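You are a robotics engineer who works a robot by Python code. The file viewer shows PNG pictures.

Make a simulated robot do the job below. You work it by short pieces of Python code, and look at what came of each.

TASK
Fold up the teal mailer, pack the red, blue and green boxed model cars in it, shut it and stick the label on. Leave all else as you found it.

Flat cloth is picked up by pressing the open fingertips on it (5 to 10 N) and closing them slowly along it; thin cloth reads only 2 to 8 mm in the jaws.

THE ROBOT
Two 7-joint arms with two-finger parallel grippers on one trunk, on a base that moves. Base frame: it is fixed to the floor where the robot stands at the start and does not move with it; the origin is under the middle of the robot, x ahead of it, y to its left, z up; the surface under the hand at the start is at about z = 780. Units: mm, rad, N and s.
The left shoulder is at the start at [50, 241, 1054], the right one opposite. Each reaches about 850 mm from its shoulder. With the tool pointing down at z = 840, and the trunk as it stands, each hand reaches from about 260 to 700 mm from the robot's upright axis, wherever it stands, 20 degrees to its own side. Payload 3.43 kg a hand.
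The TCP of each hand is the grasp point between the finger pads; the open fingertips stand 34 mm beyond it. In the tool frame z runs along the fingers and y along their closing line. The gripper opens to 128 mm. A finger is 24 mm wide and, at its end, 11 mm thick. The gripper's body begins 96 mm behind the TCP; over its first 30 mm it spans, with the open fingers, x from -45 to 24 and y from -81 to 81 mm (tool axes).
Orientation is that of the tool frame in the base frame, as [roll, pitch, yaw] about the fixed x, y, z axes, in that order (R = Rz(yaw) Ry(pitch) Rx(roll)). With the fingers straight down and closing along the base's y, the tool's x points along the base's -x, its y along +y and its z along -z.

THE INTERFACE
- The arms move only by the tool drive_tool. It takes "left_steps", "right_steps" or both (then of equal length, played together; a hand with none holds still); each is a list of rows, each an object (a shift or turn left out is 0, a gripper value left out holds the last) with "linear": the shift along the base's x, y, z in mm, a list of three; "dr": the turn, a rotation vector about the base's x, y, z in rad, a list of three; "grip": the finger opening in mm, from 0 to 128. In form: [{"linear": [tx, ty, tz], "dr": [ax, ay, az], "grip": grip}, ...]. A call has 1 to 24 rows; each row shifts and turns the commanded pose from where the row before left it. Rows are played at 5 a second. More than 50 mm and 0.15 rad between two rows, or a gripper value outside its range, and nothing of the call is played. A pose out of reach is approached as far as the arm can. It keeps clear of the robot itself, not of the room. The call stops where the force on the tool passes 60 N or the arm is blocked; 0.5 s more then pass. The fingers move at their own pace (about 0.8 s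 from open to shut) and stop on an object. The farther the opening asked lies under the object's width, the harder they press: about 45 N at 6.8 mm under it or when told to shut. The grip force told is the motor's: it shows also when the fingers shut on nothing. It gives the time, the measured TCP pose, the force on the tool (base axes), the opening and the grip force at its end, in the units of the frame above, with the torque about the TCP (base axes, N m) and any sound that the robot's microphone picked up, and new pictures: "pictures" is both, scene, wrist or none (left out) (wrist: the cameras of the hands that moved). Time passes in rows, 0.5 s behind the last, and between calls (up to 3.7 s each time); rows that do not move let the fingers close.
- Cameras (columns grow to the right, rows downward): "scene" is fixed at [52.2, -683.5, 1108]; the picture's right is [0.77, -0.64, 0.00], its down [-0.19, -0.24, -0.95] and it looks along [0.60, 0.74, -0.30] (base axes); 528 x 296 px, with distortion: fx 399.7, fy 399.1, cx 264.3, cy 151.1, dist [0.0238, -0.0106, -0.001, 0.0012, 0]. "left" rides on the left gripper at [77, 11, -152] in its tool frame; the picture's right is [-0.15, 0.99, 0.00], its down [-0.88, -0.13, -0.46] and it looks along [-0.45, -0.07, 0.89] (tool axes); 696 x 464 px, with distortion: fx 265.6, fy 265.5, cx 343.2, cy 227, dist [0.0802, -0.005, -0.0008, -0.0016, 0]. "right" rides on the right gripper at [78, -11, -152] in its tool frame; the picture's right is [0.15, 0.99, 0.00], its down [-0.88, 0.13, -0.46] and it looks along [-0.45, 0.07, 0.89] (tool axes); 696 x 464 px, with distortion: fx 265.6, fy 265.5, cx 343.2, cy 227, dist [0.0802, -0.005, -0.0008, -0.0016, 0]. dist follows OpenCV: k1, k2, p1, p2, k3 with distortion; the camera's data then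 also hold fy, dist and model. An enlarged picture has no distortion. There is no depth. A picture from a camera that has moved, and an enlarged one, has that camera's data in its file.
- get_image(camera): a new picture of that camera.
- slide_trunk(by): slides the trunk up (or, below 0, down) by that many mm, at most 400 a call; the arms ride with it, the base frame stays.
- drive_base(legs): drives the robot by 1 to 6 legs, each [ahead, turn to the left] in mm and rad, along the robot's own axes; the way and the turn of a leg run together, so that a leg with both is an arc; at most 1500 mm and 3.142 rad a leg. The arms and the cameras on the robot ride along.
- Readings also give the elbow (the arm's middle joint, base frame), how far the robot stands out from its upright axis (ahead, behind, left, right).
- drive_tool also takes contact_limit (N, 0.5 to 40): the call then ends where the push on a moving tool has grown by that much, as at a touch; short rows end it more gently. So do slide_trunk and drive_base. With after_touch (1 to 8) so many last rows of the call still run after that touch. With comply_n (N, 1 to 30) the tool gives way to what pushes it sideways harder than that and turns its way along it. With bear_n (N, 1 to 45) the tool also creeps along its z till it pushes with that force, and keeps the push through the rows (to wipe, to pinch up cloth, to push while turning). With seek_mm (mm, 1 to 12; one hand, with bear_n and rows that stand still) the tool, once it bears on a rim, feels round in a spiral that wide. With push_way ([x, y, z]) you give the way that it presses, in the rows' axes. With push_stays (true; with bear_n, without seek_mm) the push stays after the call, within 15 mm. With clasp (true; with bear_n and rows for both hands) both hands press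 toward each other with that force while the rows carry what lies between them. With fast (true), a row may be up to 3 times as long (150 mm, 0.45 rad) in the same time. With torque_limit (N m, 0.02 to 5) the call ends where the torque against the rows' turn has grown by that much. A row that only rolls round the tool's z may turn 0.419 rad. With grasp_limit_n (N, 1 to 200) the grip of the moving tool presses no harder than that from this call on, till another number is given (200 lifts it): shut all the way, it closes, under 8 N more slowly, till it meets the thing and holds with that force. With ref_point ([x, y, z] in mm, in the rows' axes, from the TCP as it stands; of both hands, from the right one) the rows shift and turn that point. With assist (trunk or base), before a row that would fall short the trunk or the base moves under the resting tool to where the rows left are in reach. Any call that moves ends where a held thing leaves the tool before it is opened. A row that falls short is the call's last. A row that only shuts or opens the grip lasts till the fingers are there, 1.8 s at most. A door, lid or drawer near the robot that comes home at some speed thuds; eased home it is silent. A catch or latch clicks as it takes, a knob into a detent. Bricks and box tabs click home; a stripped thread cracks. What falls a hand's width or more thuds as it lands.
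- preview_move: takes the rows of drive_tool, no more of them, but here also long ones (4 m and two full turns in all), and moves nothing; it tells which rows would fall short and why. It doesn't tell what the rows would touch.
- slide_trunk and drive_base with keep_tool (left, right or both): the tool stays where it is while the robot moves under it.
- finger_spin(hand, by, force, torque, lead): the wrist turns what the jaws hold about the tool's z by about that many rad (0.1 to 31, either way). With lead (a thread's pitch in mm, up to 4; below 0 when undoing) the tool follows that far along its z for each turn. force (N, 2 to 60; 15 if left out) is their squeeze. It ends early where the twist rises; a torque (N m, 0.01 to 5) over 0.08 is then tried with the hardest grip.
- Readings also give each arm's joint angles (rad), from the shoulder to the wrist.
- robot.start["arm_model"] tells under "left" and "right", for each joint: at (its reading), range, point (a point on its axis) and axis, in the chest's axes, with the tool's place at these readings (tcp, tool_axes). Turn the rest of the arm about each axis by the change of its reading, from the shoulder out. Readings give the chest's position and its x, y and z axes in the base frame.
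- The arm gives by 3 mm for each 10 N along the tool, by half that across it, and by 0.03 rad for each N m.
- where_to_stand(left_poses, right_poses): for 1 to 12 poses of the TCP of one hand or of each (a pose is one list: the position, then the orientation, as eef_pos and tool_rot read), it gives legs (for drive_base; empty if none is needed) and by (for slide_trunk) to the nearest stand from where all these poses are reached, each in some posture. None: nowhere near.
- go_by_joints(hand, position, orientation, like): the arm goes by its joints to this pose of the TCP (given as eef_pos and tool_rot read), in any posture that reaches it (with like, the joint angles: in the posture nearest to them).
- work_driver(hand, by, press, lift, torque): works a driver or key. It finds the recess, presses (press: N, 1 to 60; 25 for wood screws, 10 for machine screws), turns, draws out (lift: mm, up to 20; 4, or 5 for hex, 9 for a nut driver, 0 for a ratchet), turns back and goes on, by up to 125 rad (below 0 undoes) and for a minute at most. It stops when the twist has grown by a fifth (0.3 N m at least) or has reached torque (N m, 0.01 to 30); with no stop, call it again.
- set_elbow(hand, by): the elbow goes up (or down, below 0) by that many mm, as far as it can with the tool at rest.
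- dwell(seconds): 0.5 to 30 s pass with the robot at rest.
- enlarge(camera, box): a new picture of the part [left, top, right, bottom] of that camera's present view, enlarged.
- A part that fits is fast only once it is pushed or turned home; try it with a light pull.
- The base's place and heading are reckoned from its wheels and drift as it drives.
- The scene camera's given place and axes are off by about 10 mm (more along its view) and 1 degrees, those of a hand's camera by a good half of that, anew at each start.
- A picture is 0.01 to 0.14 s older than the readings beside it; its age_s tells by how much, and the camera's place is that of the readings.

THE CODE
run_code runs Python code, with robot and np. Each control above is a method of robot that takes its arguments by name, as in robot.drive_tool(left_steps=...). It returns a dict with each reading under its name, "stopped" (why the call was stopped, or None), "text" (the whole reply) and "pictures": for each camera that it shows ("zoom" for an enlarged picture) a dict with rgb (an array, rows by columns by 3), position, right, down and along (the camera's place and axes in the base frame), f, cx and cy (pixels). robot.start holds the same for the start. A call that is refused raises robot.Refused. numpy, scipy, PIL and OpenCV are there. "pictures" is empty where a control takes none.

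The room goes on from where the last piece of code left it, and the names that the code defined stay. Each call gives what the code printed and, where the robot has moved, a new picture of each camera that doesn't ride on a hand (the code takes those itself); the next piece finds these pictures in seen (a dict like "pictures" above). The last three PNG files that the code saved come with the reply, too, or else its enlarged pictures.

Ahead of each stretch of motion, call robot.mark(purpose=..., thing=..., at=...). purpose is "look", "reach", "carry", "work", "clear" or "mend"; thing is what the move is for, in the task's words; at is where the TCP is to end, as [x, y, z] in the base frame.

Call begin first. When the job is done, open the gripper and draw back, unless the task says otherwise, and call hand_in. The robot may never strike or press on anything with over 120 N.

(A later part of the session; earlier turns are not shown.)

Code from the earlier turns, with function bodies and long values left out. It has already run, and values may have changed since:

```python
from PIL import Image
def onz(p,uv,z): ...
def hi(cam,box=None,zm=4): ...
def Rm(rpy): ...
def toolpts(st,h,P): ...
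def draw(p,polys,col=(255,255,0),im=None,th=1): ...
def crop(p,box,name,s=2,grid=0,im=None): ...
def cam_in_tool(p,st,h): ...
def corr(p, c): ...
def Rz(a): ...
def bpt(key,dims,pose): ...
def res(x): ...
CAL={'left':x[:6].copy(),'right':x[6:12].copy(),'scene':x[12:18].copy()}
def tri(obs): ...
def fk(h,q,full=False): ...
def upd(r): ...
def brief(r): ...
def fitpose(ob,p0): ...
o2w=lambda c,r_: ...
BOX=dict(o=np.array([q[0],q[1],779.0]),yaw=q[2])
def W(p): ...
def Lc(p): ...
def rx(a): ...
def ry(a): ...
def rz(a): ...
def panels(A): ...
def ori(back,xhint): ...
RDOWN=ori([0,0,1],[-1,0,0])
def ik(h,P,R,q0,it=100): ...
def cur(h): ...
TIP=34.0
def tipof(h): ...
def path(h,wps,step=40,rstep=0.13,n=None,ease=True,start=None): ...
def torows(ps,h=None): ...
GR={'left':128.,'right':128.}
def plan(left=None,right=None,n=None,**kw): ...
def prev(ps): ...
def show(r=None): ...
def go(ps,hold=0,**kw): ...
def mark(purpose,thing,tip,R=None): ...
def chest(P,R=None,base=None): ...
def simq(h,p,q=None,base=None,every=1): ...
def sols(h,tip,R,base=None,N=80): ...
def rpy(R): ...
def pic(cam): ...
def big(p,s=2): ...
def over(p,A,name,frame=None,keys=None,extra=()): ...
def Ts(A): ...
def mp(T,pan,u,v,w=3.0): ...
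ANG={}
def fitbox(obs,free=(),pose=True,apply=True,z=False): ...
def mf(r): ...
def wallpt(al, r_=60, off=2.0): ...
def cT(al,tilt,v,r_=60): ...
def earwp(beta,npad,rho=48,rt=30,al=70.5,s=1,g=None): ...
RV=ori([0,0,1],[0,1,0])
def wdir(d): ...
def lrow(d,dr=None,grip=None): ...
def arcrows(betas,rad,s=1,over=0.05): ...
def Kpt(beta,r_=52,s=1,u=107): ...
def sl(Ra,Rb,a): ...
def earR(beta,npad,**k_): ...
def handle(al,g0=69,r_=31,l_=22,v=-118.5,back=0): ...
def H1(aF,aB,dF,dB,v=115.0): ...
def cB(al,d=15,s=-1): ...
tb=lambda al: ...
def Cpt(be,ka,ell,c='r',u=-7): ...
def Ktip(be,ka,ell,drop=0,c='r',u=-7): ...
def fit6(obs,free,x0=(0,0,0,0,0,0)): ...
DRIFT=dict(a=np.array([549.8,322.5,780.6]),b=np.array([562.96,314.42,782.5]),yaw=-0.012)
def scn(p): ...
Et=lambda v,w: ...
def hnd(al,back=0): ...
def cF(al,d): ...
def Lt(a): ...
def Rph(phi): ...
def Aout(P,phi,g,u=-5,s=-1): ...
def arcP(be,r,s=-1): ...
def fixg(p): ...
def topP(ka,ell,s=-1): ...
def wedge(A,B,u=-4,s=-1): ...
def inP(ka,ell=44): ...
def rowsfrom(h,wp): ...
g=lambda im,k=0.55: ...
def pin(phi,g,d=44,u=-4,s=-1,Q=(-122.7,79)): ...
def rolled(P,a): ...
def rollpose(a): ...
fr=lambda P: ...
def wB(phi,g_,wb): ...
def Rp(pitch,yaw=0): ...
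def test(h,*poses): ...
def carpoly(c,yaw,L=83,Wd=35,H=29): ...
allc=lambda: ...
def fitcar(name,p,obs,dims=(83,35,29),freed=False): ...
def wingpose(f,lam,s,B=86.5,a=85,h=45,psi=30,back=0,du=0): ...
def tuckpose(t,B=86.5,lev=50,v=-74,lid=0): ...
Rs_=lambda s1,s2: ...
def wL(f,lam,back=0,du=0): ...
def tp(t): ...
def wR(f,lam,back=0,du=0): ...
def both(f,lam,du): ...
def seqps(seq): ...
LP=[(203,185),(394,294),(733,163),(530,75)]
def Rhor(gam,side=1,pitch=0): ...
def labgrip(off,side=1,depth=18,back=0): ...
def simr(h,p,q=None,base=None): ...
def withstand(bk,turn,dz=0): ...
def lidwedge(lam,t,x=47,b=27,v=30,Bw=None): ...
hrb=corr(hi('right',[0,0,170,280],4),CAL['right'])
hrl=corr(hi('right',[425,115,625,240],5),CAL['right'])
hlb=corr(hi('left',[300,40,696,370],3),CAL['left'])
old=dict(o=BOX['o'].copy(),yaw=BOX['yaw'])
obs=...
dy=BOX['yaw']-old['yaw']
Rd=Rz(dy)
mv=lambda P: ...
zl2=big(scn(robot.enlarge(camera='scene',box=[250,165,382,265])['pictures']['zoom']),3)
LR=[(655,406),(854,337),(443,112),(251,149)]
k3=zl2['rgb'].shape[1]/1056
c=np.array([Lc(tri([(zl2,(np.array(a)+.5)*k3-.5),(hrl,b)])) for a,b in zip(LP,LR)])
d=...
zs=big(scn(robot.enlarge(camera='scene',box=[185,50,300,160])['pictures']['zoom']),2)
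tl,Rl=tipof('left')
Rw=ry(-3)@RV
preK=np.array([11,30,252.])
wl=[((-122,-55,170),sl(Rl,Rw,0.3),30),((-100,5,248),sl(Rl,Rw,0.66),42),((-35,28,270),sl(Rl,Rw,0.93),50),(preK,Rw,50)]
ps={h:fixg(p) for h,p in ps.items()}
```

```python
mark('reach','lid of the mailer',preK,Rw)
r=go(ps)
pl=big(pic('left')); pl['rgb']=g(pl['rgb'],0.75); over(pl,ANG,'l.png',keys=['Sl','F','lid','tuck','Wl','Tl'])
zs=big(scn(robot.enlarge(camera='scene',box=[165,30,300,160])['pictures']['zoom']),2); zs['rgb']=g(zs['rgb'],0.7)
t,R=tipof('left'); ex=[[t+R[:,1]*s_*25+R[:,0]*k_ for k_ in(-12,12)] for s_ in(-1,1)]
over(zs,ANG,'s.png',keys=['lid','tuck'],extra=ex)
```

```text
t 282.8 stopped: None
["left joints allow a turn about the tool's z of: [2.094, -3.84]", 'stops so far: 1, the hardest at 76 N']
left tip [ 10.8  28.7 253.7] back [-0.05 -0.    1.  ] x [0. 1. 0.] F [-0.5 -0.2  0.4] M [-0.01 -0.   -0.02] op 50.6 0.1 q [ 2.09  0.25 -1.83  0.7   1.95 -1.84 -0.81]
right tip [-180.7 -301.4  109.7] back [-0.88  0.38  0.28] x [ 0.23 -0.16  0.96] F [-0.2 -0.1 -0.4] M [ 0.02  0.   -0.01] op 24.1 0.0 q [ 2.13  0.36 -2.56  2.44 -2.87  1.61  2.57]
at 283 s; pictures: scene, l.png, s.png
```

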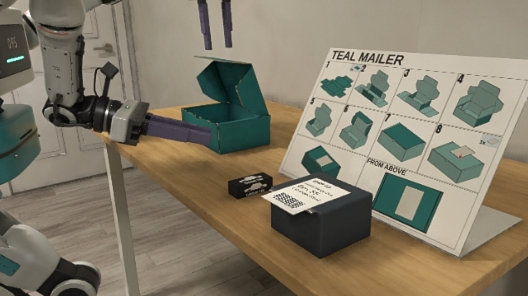

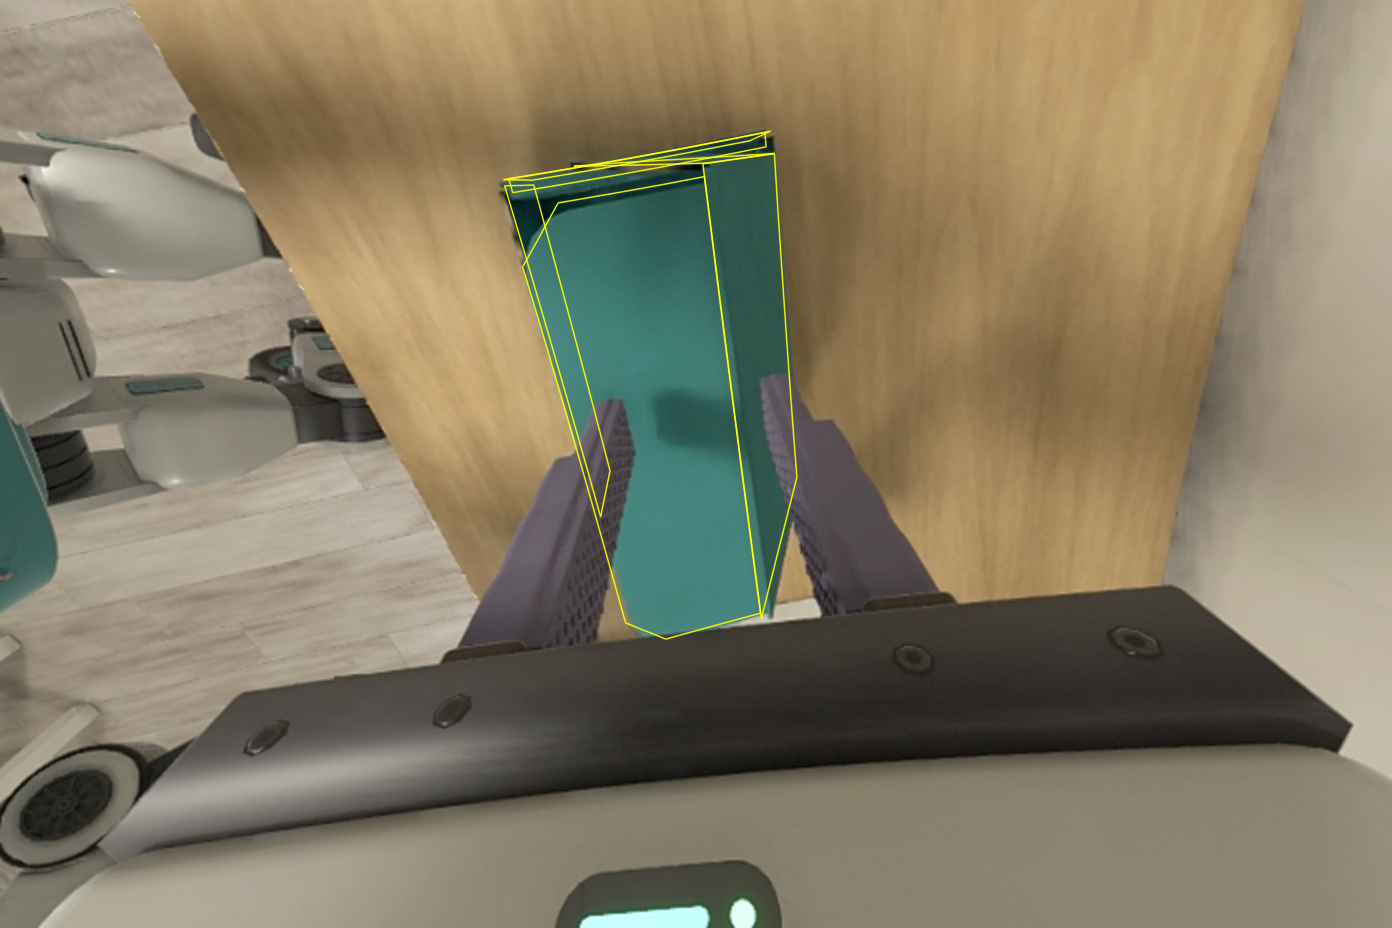

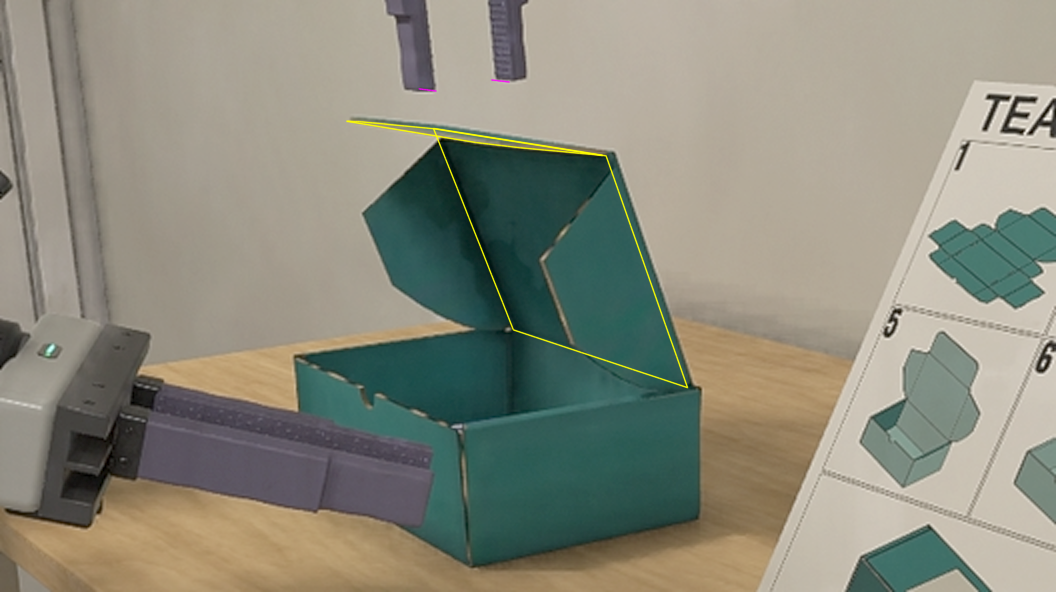

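```python
w0=lidwedge(20.3,105); print(w0[0],w0[2],w0[3])
wp=[(w0[0]+[-1,0,dz],sl(Rw,w0[1],a),50) for dz,a in ((40,0.3),(26,0.6),(14,0.9),(5,1))]+[lidwedge(l,105)[:2]+(50,) for l in (21,24,27,30.5)]
mark('work','lid of the mailer',wp[-1][0],wp[-1][1])
r=go(rowsfrom('left',wp),hold=2,contact_limit=9); mf(r)
A_=dict(ANG,lid=30.5+1.2,tuck=105,Wl=88,Wr=88)
pl=big(pic('left')); pl['rgb']=g(pl['rgb'],0.75); over(pl,A_,'l.png',keys=['Sl','F','lid','tuck','Tl'])
zs=big(scn(robot.enlarge(camera='scene',box=[165,50,300,160])['pictures']['zoom']),2); zs['rgb']=g(zs['rgb'],0.7); over(zs,A_,'s.png',keys=['lid','tuck','Sr'])
hrb=corr(hi('right',[0,0,170,280],3),CAL['right']); Image.fromarray(g(hrb['rgb'],0.7)).save('hr.png')
```

```text
[ 13.22   30.    195.766] 50.0 1.2975492480829525
t 286.9 stopped: None
["left joints allow a turn about the tool's z of: [2.443, -3.665]", 'stops so far: 1, the hardest at 76 N']
left tip [ -3.9  31.2 185.3] back [-0.21  0.    0.98] x [-0.  1. -0.] F [ 2.2 -0.2  6.3] M [ 0.02 -0.16  0.03] op 51.0 2.8 q [ 2.11  0.48 -1.89  1.29  1.85 -1.56 -0.49]
right tip [-181.  -301.5  109.9] back [-0.88  0.38  0.28] x [ 0.23 -0.16  0.96] F [ 0.1 -0.9  0. ] M [-0.01  0.03  0.01] op 24.1 0.1 q [ 2.14  0.36 -2.56  2.44 -2.86  1.6   2.57]
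{'left': array([ 2.75, -0.37,  6.59]), 'right': array([-0.12, -0.27, -0.09])}
at 287 s; pictures: scene, l.png, s.png, hr.png
```

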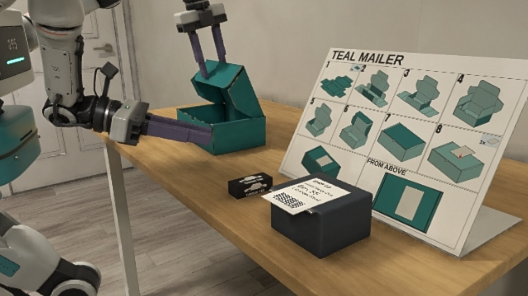

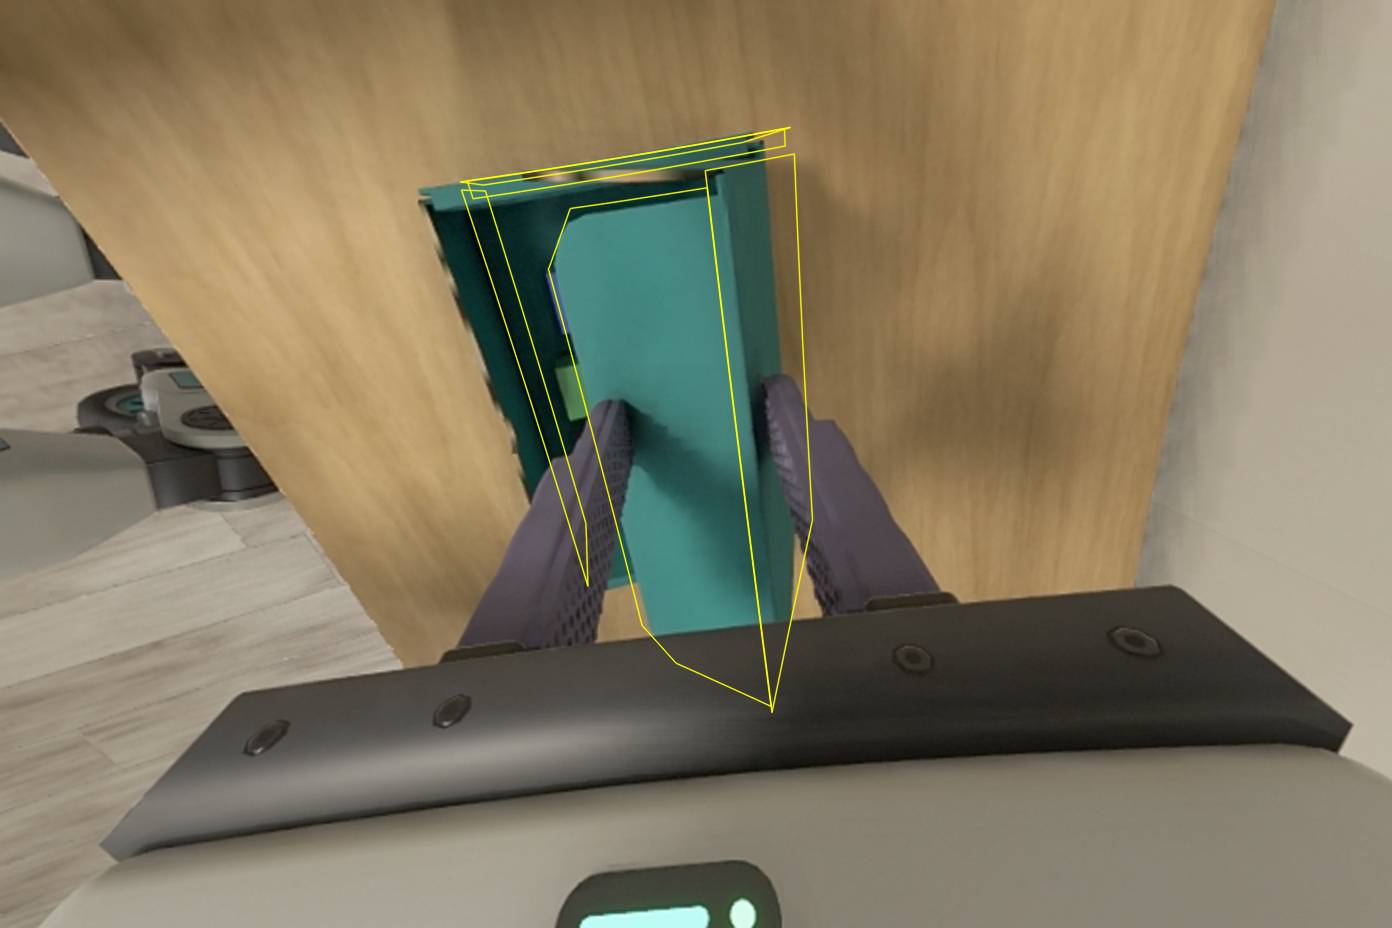

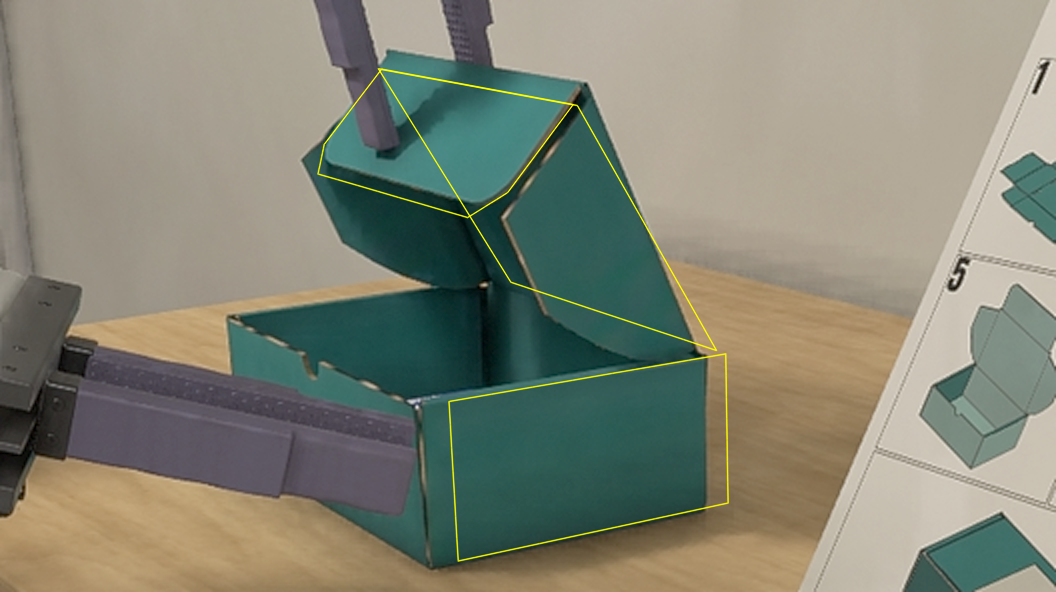

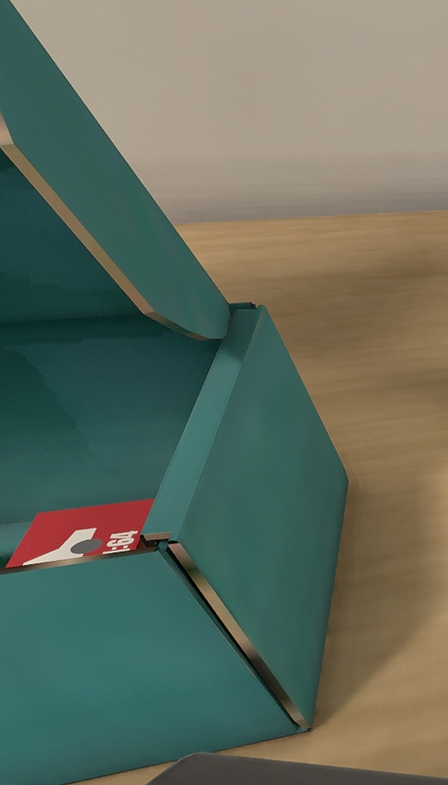

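```python
hl=corr(hi('left',[200,50,410,140],6),CAL['left']); hl['rgb']=g(hl['rgb'],0.7); Image.fromarray(hl['rgb']).save('hl.png')
hr=corr(hi('right',[0,20,130,150],6),CAL['right']); hr['rgb']=g(hr['rgb'],0.7); Image.fromarray(hr['rgb']).save('hr.png')
zs=big(scn(robot.enlarge(camera='scene',box=[180,55,280,160])['pictures']['zoom']),3); zs['rgb']=g(zs['rgb'],0.6); Image.fromarray(zs['rgb']).save('s.png')
```

```text
at 287 s; pictures: hl.png, hr.png, s.png
```

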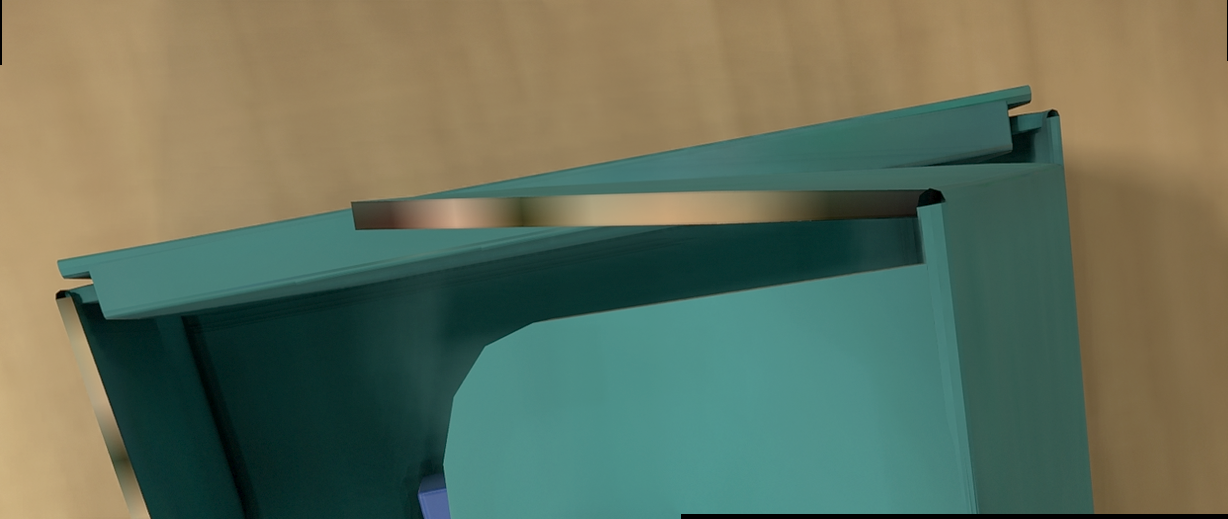

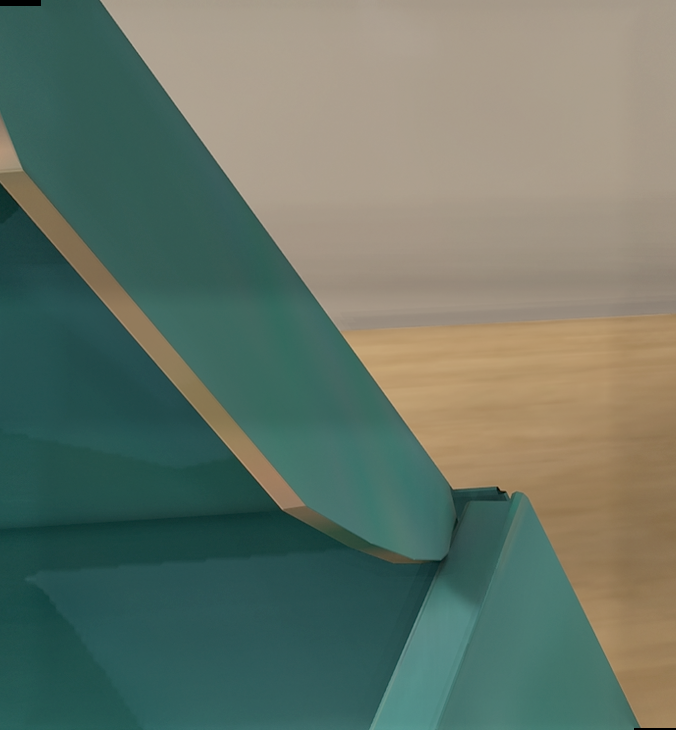

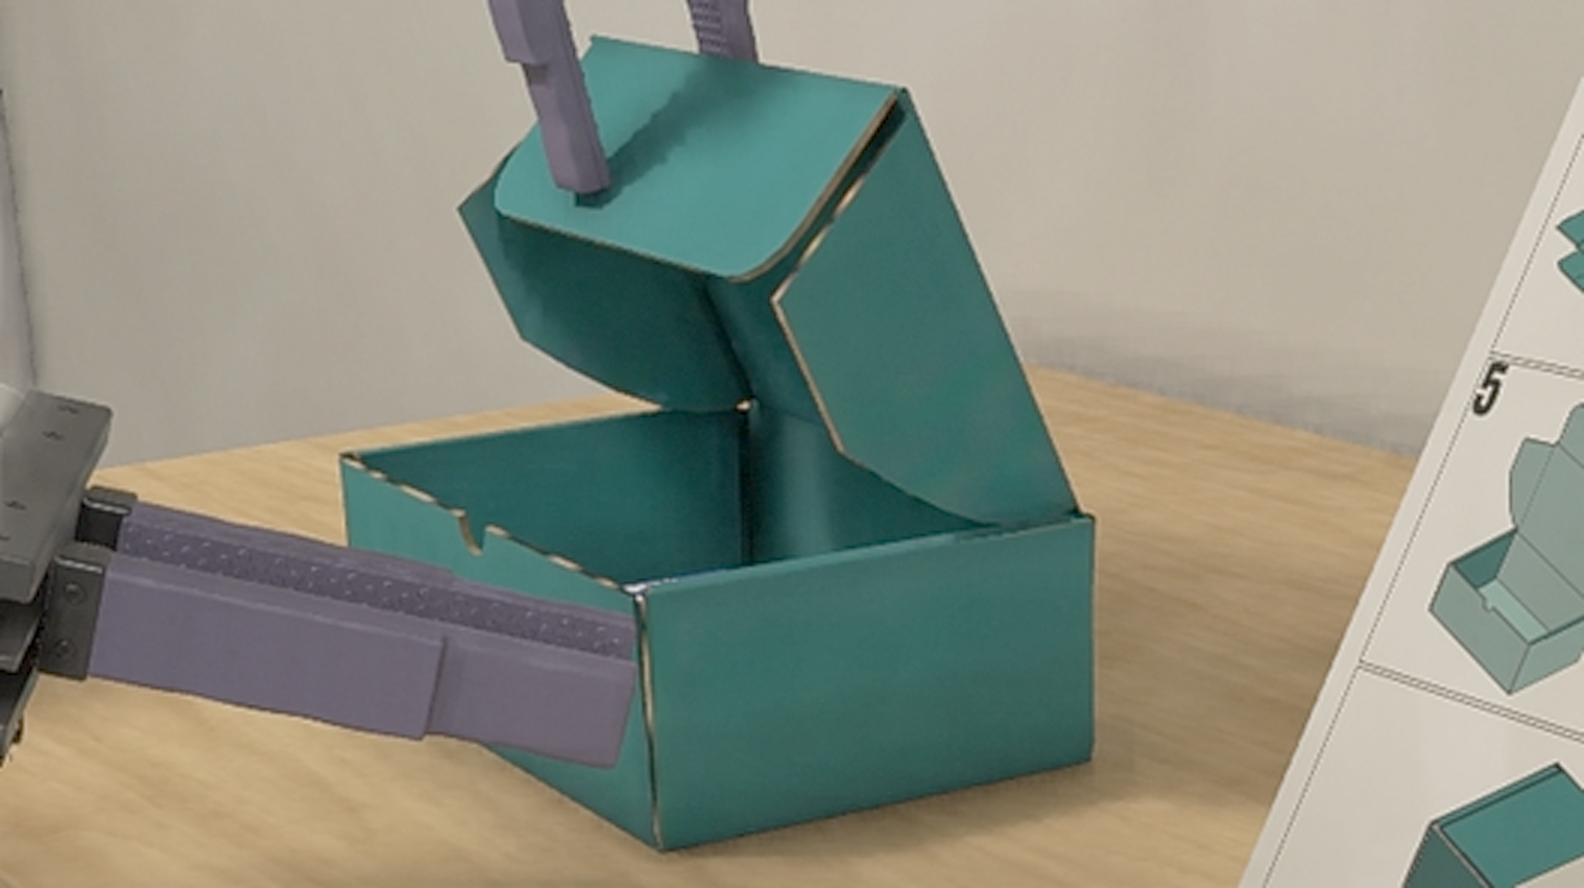

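```python
BOX['o']=W([-17,0,0]); ANG.update(lid=24,tuck=105,Wr=88,Wl=82)
obs=[(hl,('Wl',275,178,1.5),(354,215)),(hl,('lid',307,110,1.5),(931,197)),(hl,('Sl',-79,200,1.5),(60,268)),(hl,('Sl',79,200,1.5),(1029,95)),(hl,('B',156.5,118,1.5),(1053,114)),(hl,('F',-155.5,118,1.5),(62,295)),
(hr,('Wr',275,-178,1.5),(12,171)),(hr,('Wr',222,-177,1.5),(292,508)),(hr,('Sr',79,-200,1.5),(517,494)),
(zs,('Sr',-79,-121,1.5),(662,848)),(zs,('Sr',79,-121,0),(1091,760)),(zs,('Wr',275,-178,1.5),(775,301)),(zs,('Wl',275,178,1.5),(459,209)),(zs,('lid',307,-110,1.5),(903,90)),(zs,('lid',307,110,1.5),(594,39))]
fitbox(obs,free=['lid','Wl','Wr','B','F'])
fitbox(obs[:6],free=['lid','Wl','B','F'],apply=False)
over(hl,ANG,'hl.png',keys=['Sl','Tl','Wl','lid','tuck','F']); over(hr,ANG,'hr.png',keys=['Sr','Tr','Wr','lid']); show()
T=Ts(ANG)
for c,s_ in(('Wl',1),('Wr',-1)): print(c,[mp(T,c,156.5+a,s_*(110+h),0).round(1) for a,h in((8.5,18),(23.5,38),(65.5,67),(118.5,68))])
```

```text
shift [-0.1 -1.4  0. ] dyaw deg 0.56 {'lid': np.float64(27.1), 'Wl': np.float64(83.1), 'Wr': np.float64(85.9), 'B': np.float64(86.3), 'F': np.float64(89.2)} res mm [2.5 0.3 1.4 0.8 0.8 0.5 4.7 4.6 5.7 1.9 0.9 0.3 1.5 1.2 4.5]
shift [ 0.4 -0.1  0. ] dyaw deg -0.04 {'lid': np.float64(25.4), 'Wl': np.float64(82.9), 'B': np.float64(87.6), 'F': np.float64(88.9)} res mm [1.6 0.4 0.8 1.3 0.6 0.4]
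left tip [ 13.6  32.5 185.3] back [-0.21  0.    0.98] x [ 0.01  1.   -0.  ] F [ 2.2 -0.2  6.3] M [ 0.02 -0.16  0.03] op 51.0 2.8 q [ 2.11  0.48 -1.89  1.29  1.85 -1.56 -0.49]
right tip [-166.8 -298.6  109.9] back [-0.88  0.39  0.28] x [ 0.23 -0.16  0.96] F [ 0.1 -0.9  0. ] M [-0.01  0.03  0.01] op 24.1 0.1 q [ 2.14  0.36 -2.56  2.44 -2.86  1.6   2.57]
Wl [array([ 63.4, 113.7,  80.6]), array([ 39.3, 116.1,  86.5]), array([ -3.9, 119.6, 113.6]), array([-25.8, 119.7, 161.8])]
Wr [array([  63.3, -112.8,   80.5]), array([  39. , -114.2,   86.4]), array([  -4.2, -116.3,  113.4]), array([ -26.2, -116.4,  161.7])]
at 287 s; pictures: hl.png, hr.png
```

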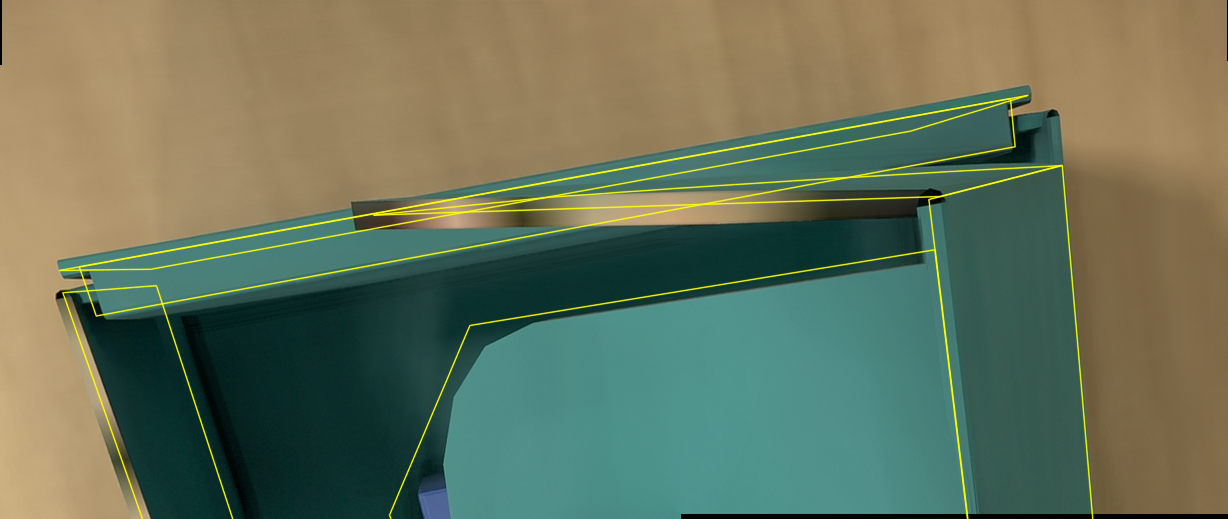

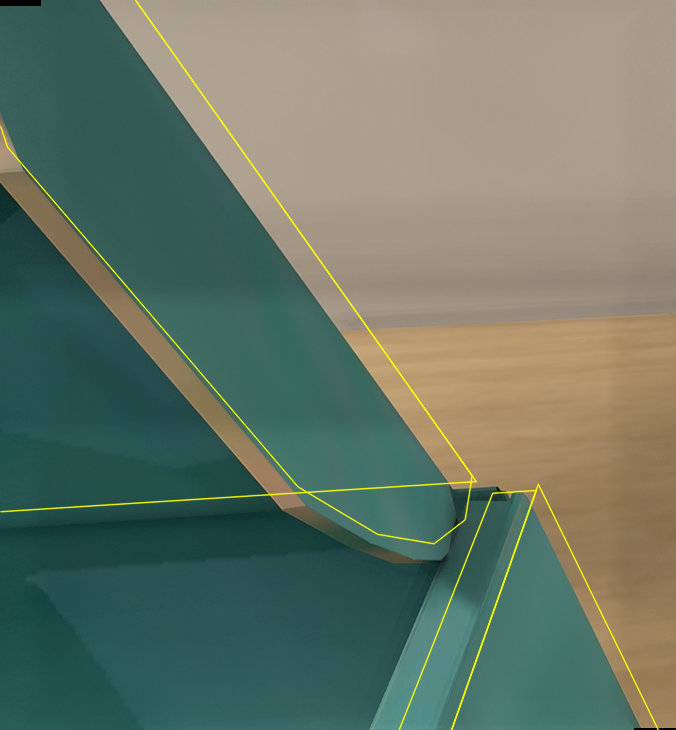

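```python
t,R=tipof('left'); mark('work','lid of the mailer',t+[-5,0,-9],R)
rows=[lrow([-1.6,0,-2.3],dr=[0,-0.010,0])]*4
r=upd(robot.drive_tool(left_steps=rows+[{},{}],contact_limit=8)); show(r); mf(r)
hl=corr(hi('left',[180,40,420,140],5),CAL['left']); hl['rgb']=g(hl['rgb'],0.7); Image.fromarray(hl['rgb']).save('hl.png')
zs=big(scn(robot.enlarge(camera='scene',box=[180,55,280,160])['pictures']['zoom']),2); zs['rgb']=g(zs['rgb'],0.6); Image.fromarray(zs['rgb']).save('s.png')
```

```text
t 288.6 stopped: None
["left joints allow a turn about the tool's z of: [2.618, -3.665]", 'stops so far: 1, the hardest at 76 N']
left tip [  6.8  31.2 175.5] back [-0.25  0.01  0.97] x [ 0.    1.   -0.01] F [-0.2 -0.1  6.6] M [-0.   -0.06 -0.02] op 49.8 2.3 q [ 2.12  0.52 -1.89  1.39  1.81 -1.52 -0.42]
right tip [-166.9 -298.6  110. ] back [-0.88  0.39  0.28] x [ 0.23 -0.16  0.96] F [-0.7  0.6 -0.1] M [ 0.03 -0.01  0.02] op 24.1 0.0 q [ 2.14  0.36 -2.56  2.44 -2.86  1.6   2.57]
{'left': array([ 1.78, -0.13,  7.53]), 'right': array([0.27, 0.09, 0.3 ])}
at 289 s; pictures: scene, hl.png, s.png
```

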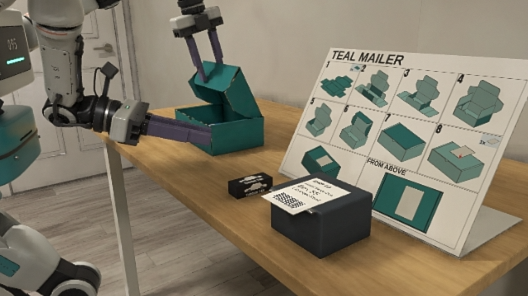

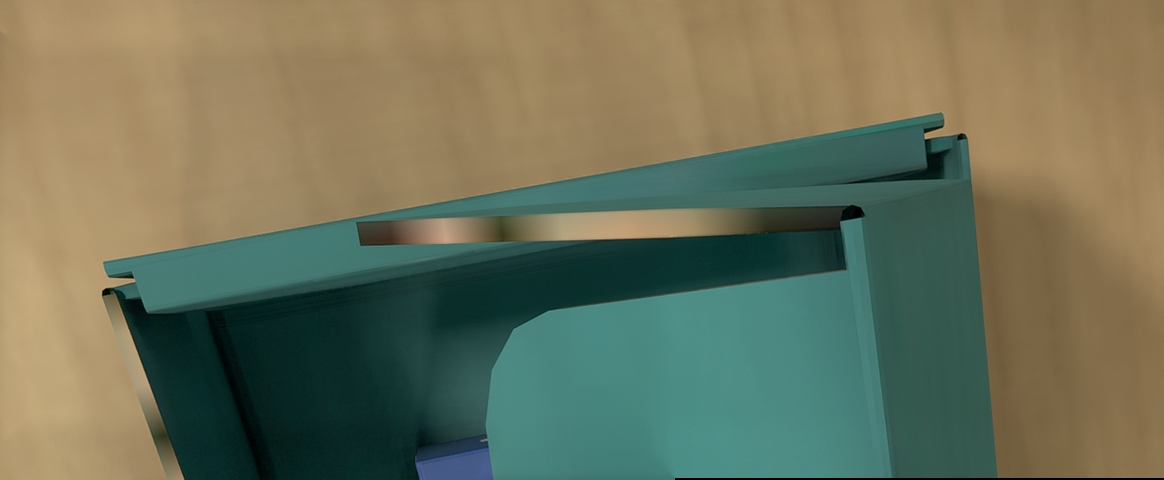

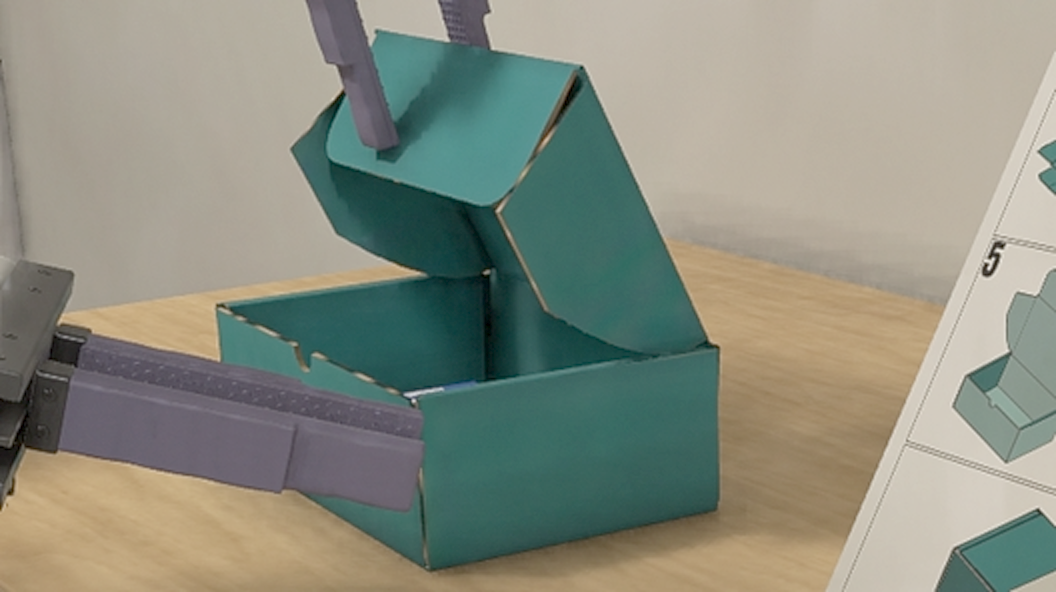

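```python
obs=[(hl,('Wl',275,178,1.5),(359,234)),(hl,('lid',307,110,1.5),(852,213)),(hl,('Sl',-79,200,1.5),(105,269)),(hl,('Sl',79,200,1.5),(943,120)),(hl,('B',156.5,118,1.5),(962,137)),(hl,('F',-155.5,118,1.5),(108,292)),(hl,('tuck',362,105,0),(549,311)),
(zs,('Sr',-79,-121,1.5),(429,568)),(zs,('Sr',79,-121,0),(718,511)),(zs,('Wr',275,-178,1.5),(498,209)),(zs,('Wl',275,178,1.5),(291,149)),(zs,('lid',307,-110,1.5),(581,67))]
fitbox(obs,free=['lid','Wl','Wr','B','F','tuck']); show()
T=Ts(ANG); print([mp(T,'Wl',156.5+a,110+h,0).round(1) for a,h in((8.5,18),(65.5,67),(118.5,68))],mp(T,'tuck',378,88,0).round(1),mp(T,'tuck',360,106,0).round(1))
tr,R0=tipof('right')
for hdg,pt in ((20,14),(30,14),(30,6),(38,10)):
    Rh=Rz(np.radians(hdg))@ry(-(90-pt))@Rz(np.pi)@RDOWN
    end=np.array([16,119,124.])
    wr=[((-135,-120,122),sl(R0,Rh,0.45),34),(end-Rh[:,2]*105,Rh,40),(end,Rh,40),(end+[0,-14,0],Rh,40)]
    ps=plan(right=wr,step=45,rstep=0.14); print(hdg,pt,end=' '); prev(ps); print('   ',simr('right',ps['right']),(end+Rh@[78,-11,-186]).round(0))
```

```text
shift [-4.9 -0.4  0. ] dyaw deg -0.06 {'lid': np.float64(27.3), 'Wl': np.float64(83.9), 'Wr': np.float64(86.5), 'B': np.float64(87.6), 'F': np.float64(89.1), 'tuck': np.float64(126.0)} res mm [1.6 0.2 1.  1.3 0.4 0.5 0.3 0.8 2.1 0.2 1.1 0.4]
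left tip [ 11.7  31.6 175.5] back [-0.25  0.01  0.97] x [ 0.    1.   -0.01] F [-0.2 -0.1  6.6] M [-0.   -0.06 -0.02] op 49.8 2.3 q [ 2.12  0.52 -1.89  1.39  1.81 -1.52 -0.42]
right tip [-161.7 -298.3  110. ] back [-0.88  0.39  0.28] x [ 0.23 -0.16  0.96] F [-0.7  0.6 -0.1] M [ 0.03 -0.01  0.02] op 24.1 0.0 q [ 2.14  0.36 -2.56  2.44 -2.86  1.6   2.57]
[array([ 61.6, 113.4,  80.2]), array([ -6.6, 118.6, 111.3]), array([-29.9, 118.7, 158.9])] [-18.  88. 155.] [ -9.3 106.  170.8]
20 14 {'right': 13} right hand would fall short: row 10, 11, 12, 13 (row 10: the arm would meet the robot's body; short by 14.0 mm and 0.017 rad; another posture of the arm reaches the last pose; with assist the robot looks for a place from which the rows are in reach)
    (array([ 2.072, -0.368, -2.28 ,  1.554, -2.836,  0.829,  2.371]), np.float64(0.026), np.float64(0.02), np.float64(0.22)) [-140.   74.  245.]
30 14 {'right': 12} right hand would fall short: row 5, 6, 7, 8, 9, 10, 11, 12 (row 5: the arm would meet the robot's body; short by 20.0 mm and 0.052 rad; another posture of the arm reaches the last pose; with assist the robot looks for a place from which the rows are in reach)
    (array([ 0.983,  0.019, -1.178,  1.558, -2.842,  0.721,  0.659]), np.float64(0.096), np.float64(0.02), np.float64(0.88)) [-129.   48.  245.]
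30 6 {'right': 12} right hand would fall short: row 5, 6, 7, 8, 9, 10, 11, 12 (row 5: joint 3, 5 at its end (1 is at the shoulder); short by 30.0 mm and 0.105 rad; another posture of the arm reaches the last pose; with assist the robot looks for a place from which the rows are in reach)
    (array([ 2.044, -0.376, -2.234,  1.506, -2.842,  0.808,  2.289]), np.float64(0.236), np.float64(0.02), np.float64(0.3)) [-143.   40.  221.]
38 10 {'right': 12} right hand would fall short: row 2, 3, 4, 5, 6, 7, 8, 9, 10, 11, 12 (row 2: joint 3, 5 at its end (1 is at the shoulder); short by 9.0 mm and 0.035 rad; another posture of the arm reaches the last pose; with assist the robot looks for a place from which the rows are in reach)
    (array([ 0.954,  0.038, -1.166,  1.527, -2.764,  0.522,  0.518]), np.float64(0.326), np.float64(0.02), np.float64(2.37)) [-124.   23.  233.]
at 289 s; pictures: scene
```

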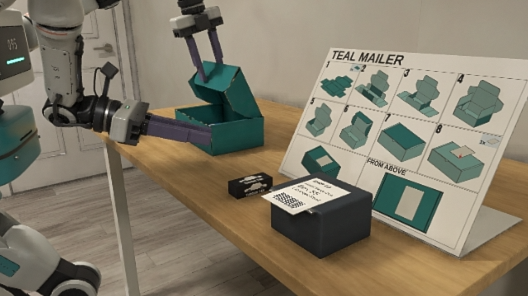

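```python
lam0=ANG['lid']-(90-ANG['B']); print(lam0)
def rw(lam,pitch,a=72,h=45,f=87,back=0):
    T=Ts(dict(ANG,lid=lam+90-ANG['B'],Wr=f)); p=mp(T,'Wr',156.5+a,-(110+h),1.5); n=T['Wr'][0][:,2]
    b=np.array([-np.sin(np.radians(pitch)),0,np.cos(np.radians(pitch))]); b-=n*(b@n); b/=np.linalg.norm(b); xx=np.cross(n,b); xx*=np.sign(xx[2])
    return p+b*back,ori(b,xx)
for p0,p1 in ((68,68),(68,75),(68,85),(62,70)):
    a0=rw(lam0,p0); a1=rw(42,p1,f=90)
    wr=[((-125,-190,135),sl(R0,a0[1],0.6),30),rw(lam0,p0,back=70)+(30,),a0+(30,),a1+(30,),rw(42,p1,f=90,back=70)+(30,)]
    ps=plan(right=wr,step=45,rstep=0.14); print(p0,p1,a0[0].round(0),a1[0].round(0),end=' '); prev(ps); print('   ',simr('right',ps['right']))
```

```text
24.951279362507044
68 68 [  10. -112.  126.] [  -0. -110.  103.] {'right': 10} every row is in reach
    (array([ 2.186,  0.125, -2.291,  2.14 , -2.722,  1.116,  2.295]), np.float64(0.004), np.float64(0.02), np.float64(0.18))
68 75 [  10. -112.  126.] [  -0. -110.  103.] {'right': 10} right hand would fall short: row 8 (row 8: joint 3, 5 at its end (1 is at the shoulder); short by 8.0 mm and 0.035 rad; another posture of the arm reaches the last pose; with assist the robot looks for a place from which the rows are in reach)
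    (array([ 1.942,  0.217, -2.086,  2.141, -2.784,  1.343,  2.064]), np.float64(0.087), np.float64(0.02), np.float64(0.27))
68 85 [  10. -112.  126.] [  -0. -110.  103.] {'right': 12} right hand would fall short: row 9, 10 (row 9: joint 3, 5 at its end (1 is at the shoulder); short by 17.0 mm and 0.122 rad; another posture of the arm reaches the last pose; with assist the robot looks for a place from which the rows are in reach)
    (array([ 1.922,  0.181, -2.088,  2.104, -2.794,  1.394,  1.974]), np.float64(0.211), np.float64(0.02), np.float64(0.26))
62 70 [  10. -112.  126.] [  -0. -110.  103.] {'right': 11} every row is in reach
    (array([ 1.915,  0.29 , -2.082,  2.149, -2.828,  1.27 ,  2.02 ]), np.float64(0.078), np.float64(0.02), np.float64(0.26))
at 289 s; pictures: scene
```

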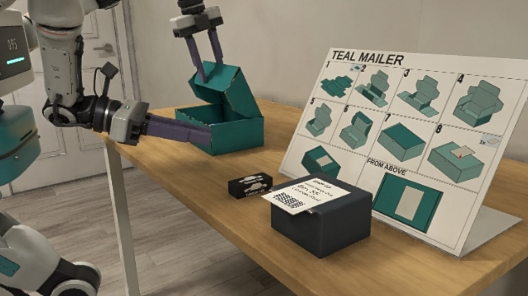

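```python
def rw2(lam,pitch,f=87,back=0): return rw(lam,pitch,a=68,h=44,f=f,back=back)
pre=rw2(lam0,66,back=58); pre=(pre[0]+[0,2,0],pre[1]); print(pre[0])
wr=[((-118,-200,135),sl(R0,pre[1],0.55),24),(pre[0]+[-28,-8,10],sl(R0,pre[1],0.95),20),pre+(20,)]
ps=plan(right=wr,step=42,rstep=0.14); ps={h:fixg(p) for h,p in ps.items()}; prev(ps)
mark('mend','right wing of the lid',pre[0],pre[1])
r=go(ps)
hr=corr(hi('right',[250,20,450,260],4),CAL['right']); hr['rgb']=g(hr['rgb'],0.7)
t,R=tipof('right'); ex=[[t+R[:,1]*s_*10+R[:,0]*k_+R[:,2]*58 for k_ in(-12,12)] for s_ in(-1,1)]
over(hr,ANG,'hr.png',keys=['Wr','Tr','tuck'],extra=ex)
zs=big(scn(robot.enlarge(camera='scene',box=[165,50,290,160])['pictures']['zoom']),2); zs['rgb']=g(zs['rgb'],0.7); over(zs,ANG,'s.png',keys=['tuck','Wr'],extra=ex)
```

```text
[ -40.202 -112.295  146.699]
{'right': 7} every row is in reach
t 290.5 stopped: None
["right joints allow a turn about the tool's z of: [1.92, -5.585]", 'stops so far: 1, the hardest at 76 N']
left tip [ 11.9  31.6 175. ] back [-0.25  0.01  0.97] x [ 0.    1.   -0.01] F [ 1.5 -0.5  5.4] M [ 0.04 -0.09  0.02] op 49.8 2.2 q [ 2.11  0.52 -1.89  1.4   1.81 -1.51 -0.42]
right tip [ -39.2 -113.1  145.9] back [-0.91 -0.04  0.41] x [0.41 0.04 0.91] F [-0.4  0.  -0.9] M [ 0.01 -0.03 -0.02] op 19.9 0.0 q [ 2.16  0.21 -2.23  2.04 -2.67  0.97  2.09]
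at 291 s; pictures: scene, hr.png, s.png
```

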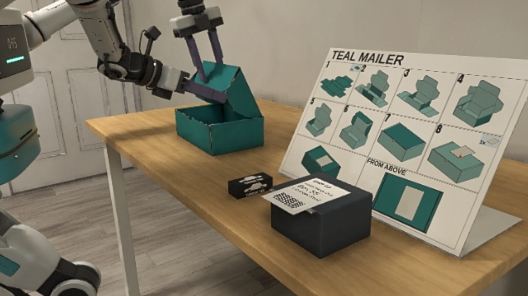

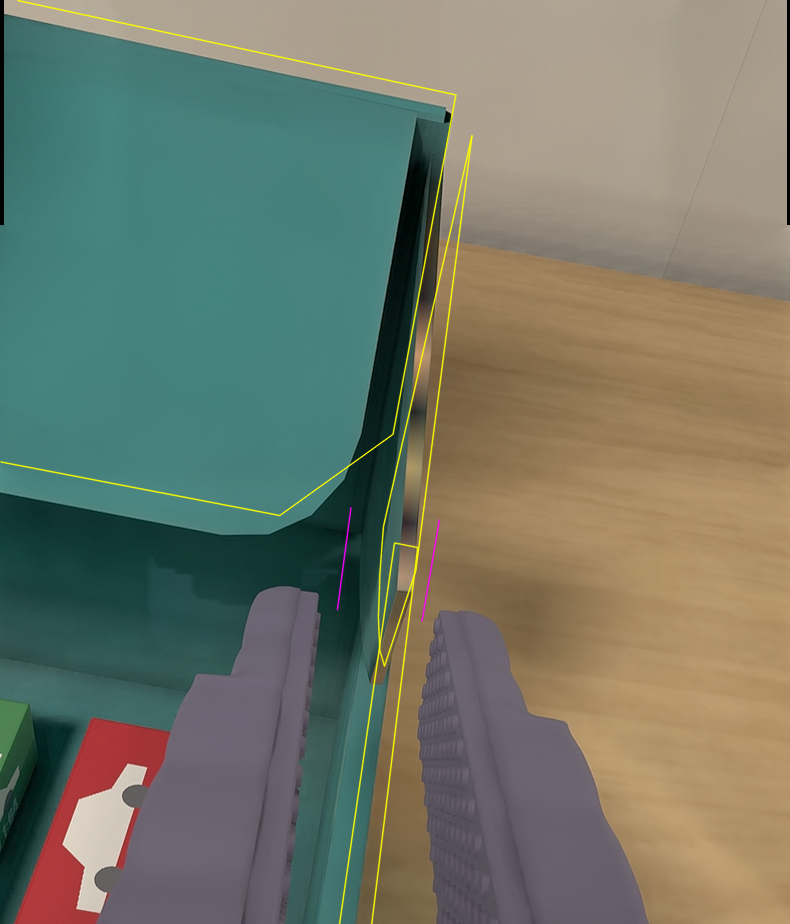

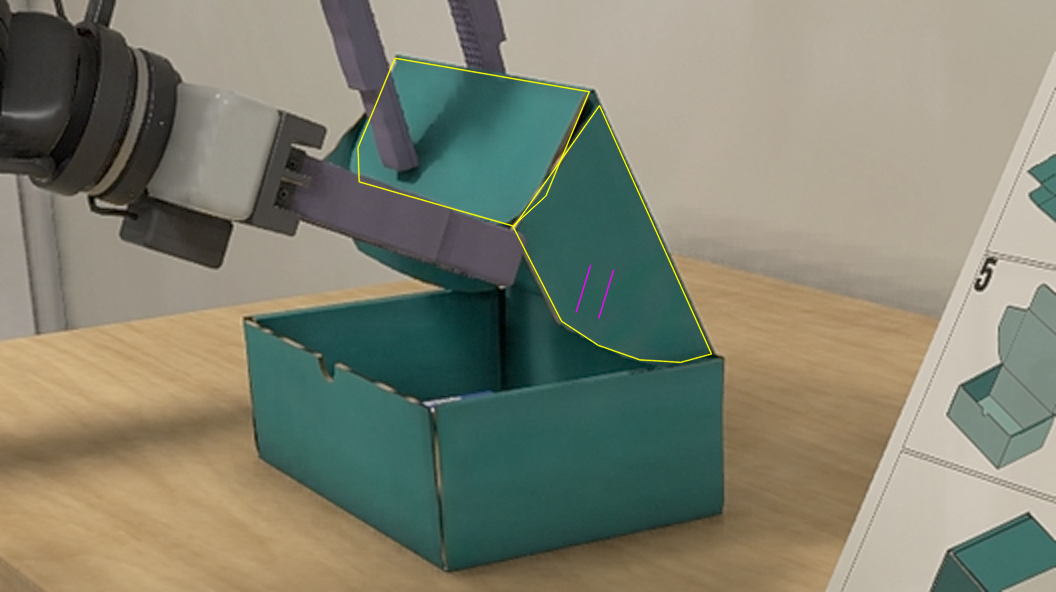

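```python
OFFR=np.array([0,3.2,-3.5])
gp=rw2(lam0,66); gp=(gp[0]+OFFR,gp[1])
mark('mend','right wing of the lid',gp[0],gp[1])
r=go(rowsfrom('right',[(gp[0]-gp[1][:,2]*45,gp[1],15),(gp[0]-gp[1][:,2]*22,gp[1],15),(gp[0]-gp[1][:,2]*6,gp[1],15),(gp[0],gp[1],15)]))
r=upd(robot.drive_tool(right_steps=[{'grip':0}],grasp_limit_n=14)); GR['right']=0; show(r)
pr=pic('right'); pl=pic('left'); Image.fromarray(g(np.hstack([pl['rgb'],pr['rgb']]),0.7)).save('l.png')
```

```text
t 291.8 stopped: None
["right joints allow a turn about the tool's z of: [1.745, -5.585]", 'stops so far: 1, the hardest at 76 N']
left tip [ 10.5  32.8 174.9] back [-0.25  0.01  0.97] x [ 0.  1. -0.] F [ 1.8 -1.1  5.2] M [ 0.02 -0.1   0.  ] op 49.9 2.3 q [ 2.11  0.52 -1.89  1.4   1.81 -1.51 -0.42]
right tip [  12.6 -110.   119.7] back [-0.91 -0.03  0.41] x [0.4  0.04 0.91] F [ 0.1 -0.6 -0.6] M [-0.04 -0.01 -0.04] op 15.5 0.1 q [ 2.04  0.13 -2.24  1.82 -2.7   0.89  2.06]
t 293.5 stopped: None
["right joints allow a turn about the tool's z of: [1.745, -5.585]", 'stops so far: 1, the hardest at 76 N']
left tip [ 10.6  33.  174.8] back [-0.25  0.01  0.97] x [ 0.  1. -0.] F [ 1.4 -0.3  5.4] M [ 0.04 -0.09 -0.01] op 49.9 2.5 q [ 2.11  0.52 -1.89  1.4   1.81 -1.51 -0.42]
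right tip [  12.5 -110.5  119.2] back [-0.91 -0.03  0.41] x [0.4  0.04 0.91] F [-0.6 -2.9 -0.3] M [ 0.05  0.03 -0.09] op 2.2 15.1 q [ 2.04  0.14 -2.24  1.82 -2.71  0.89  2.06]
at 294 s; pictures: scene, l.png
```

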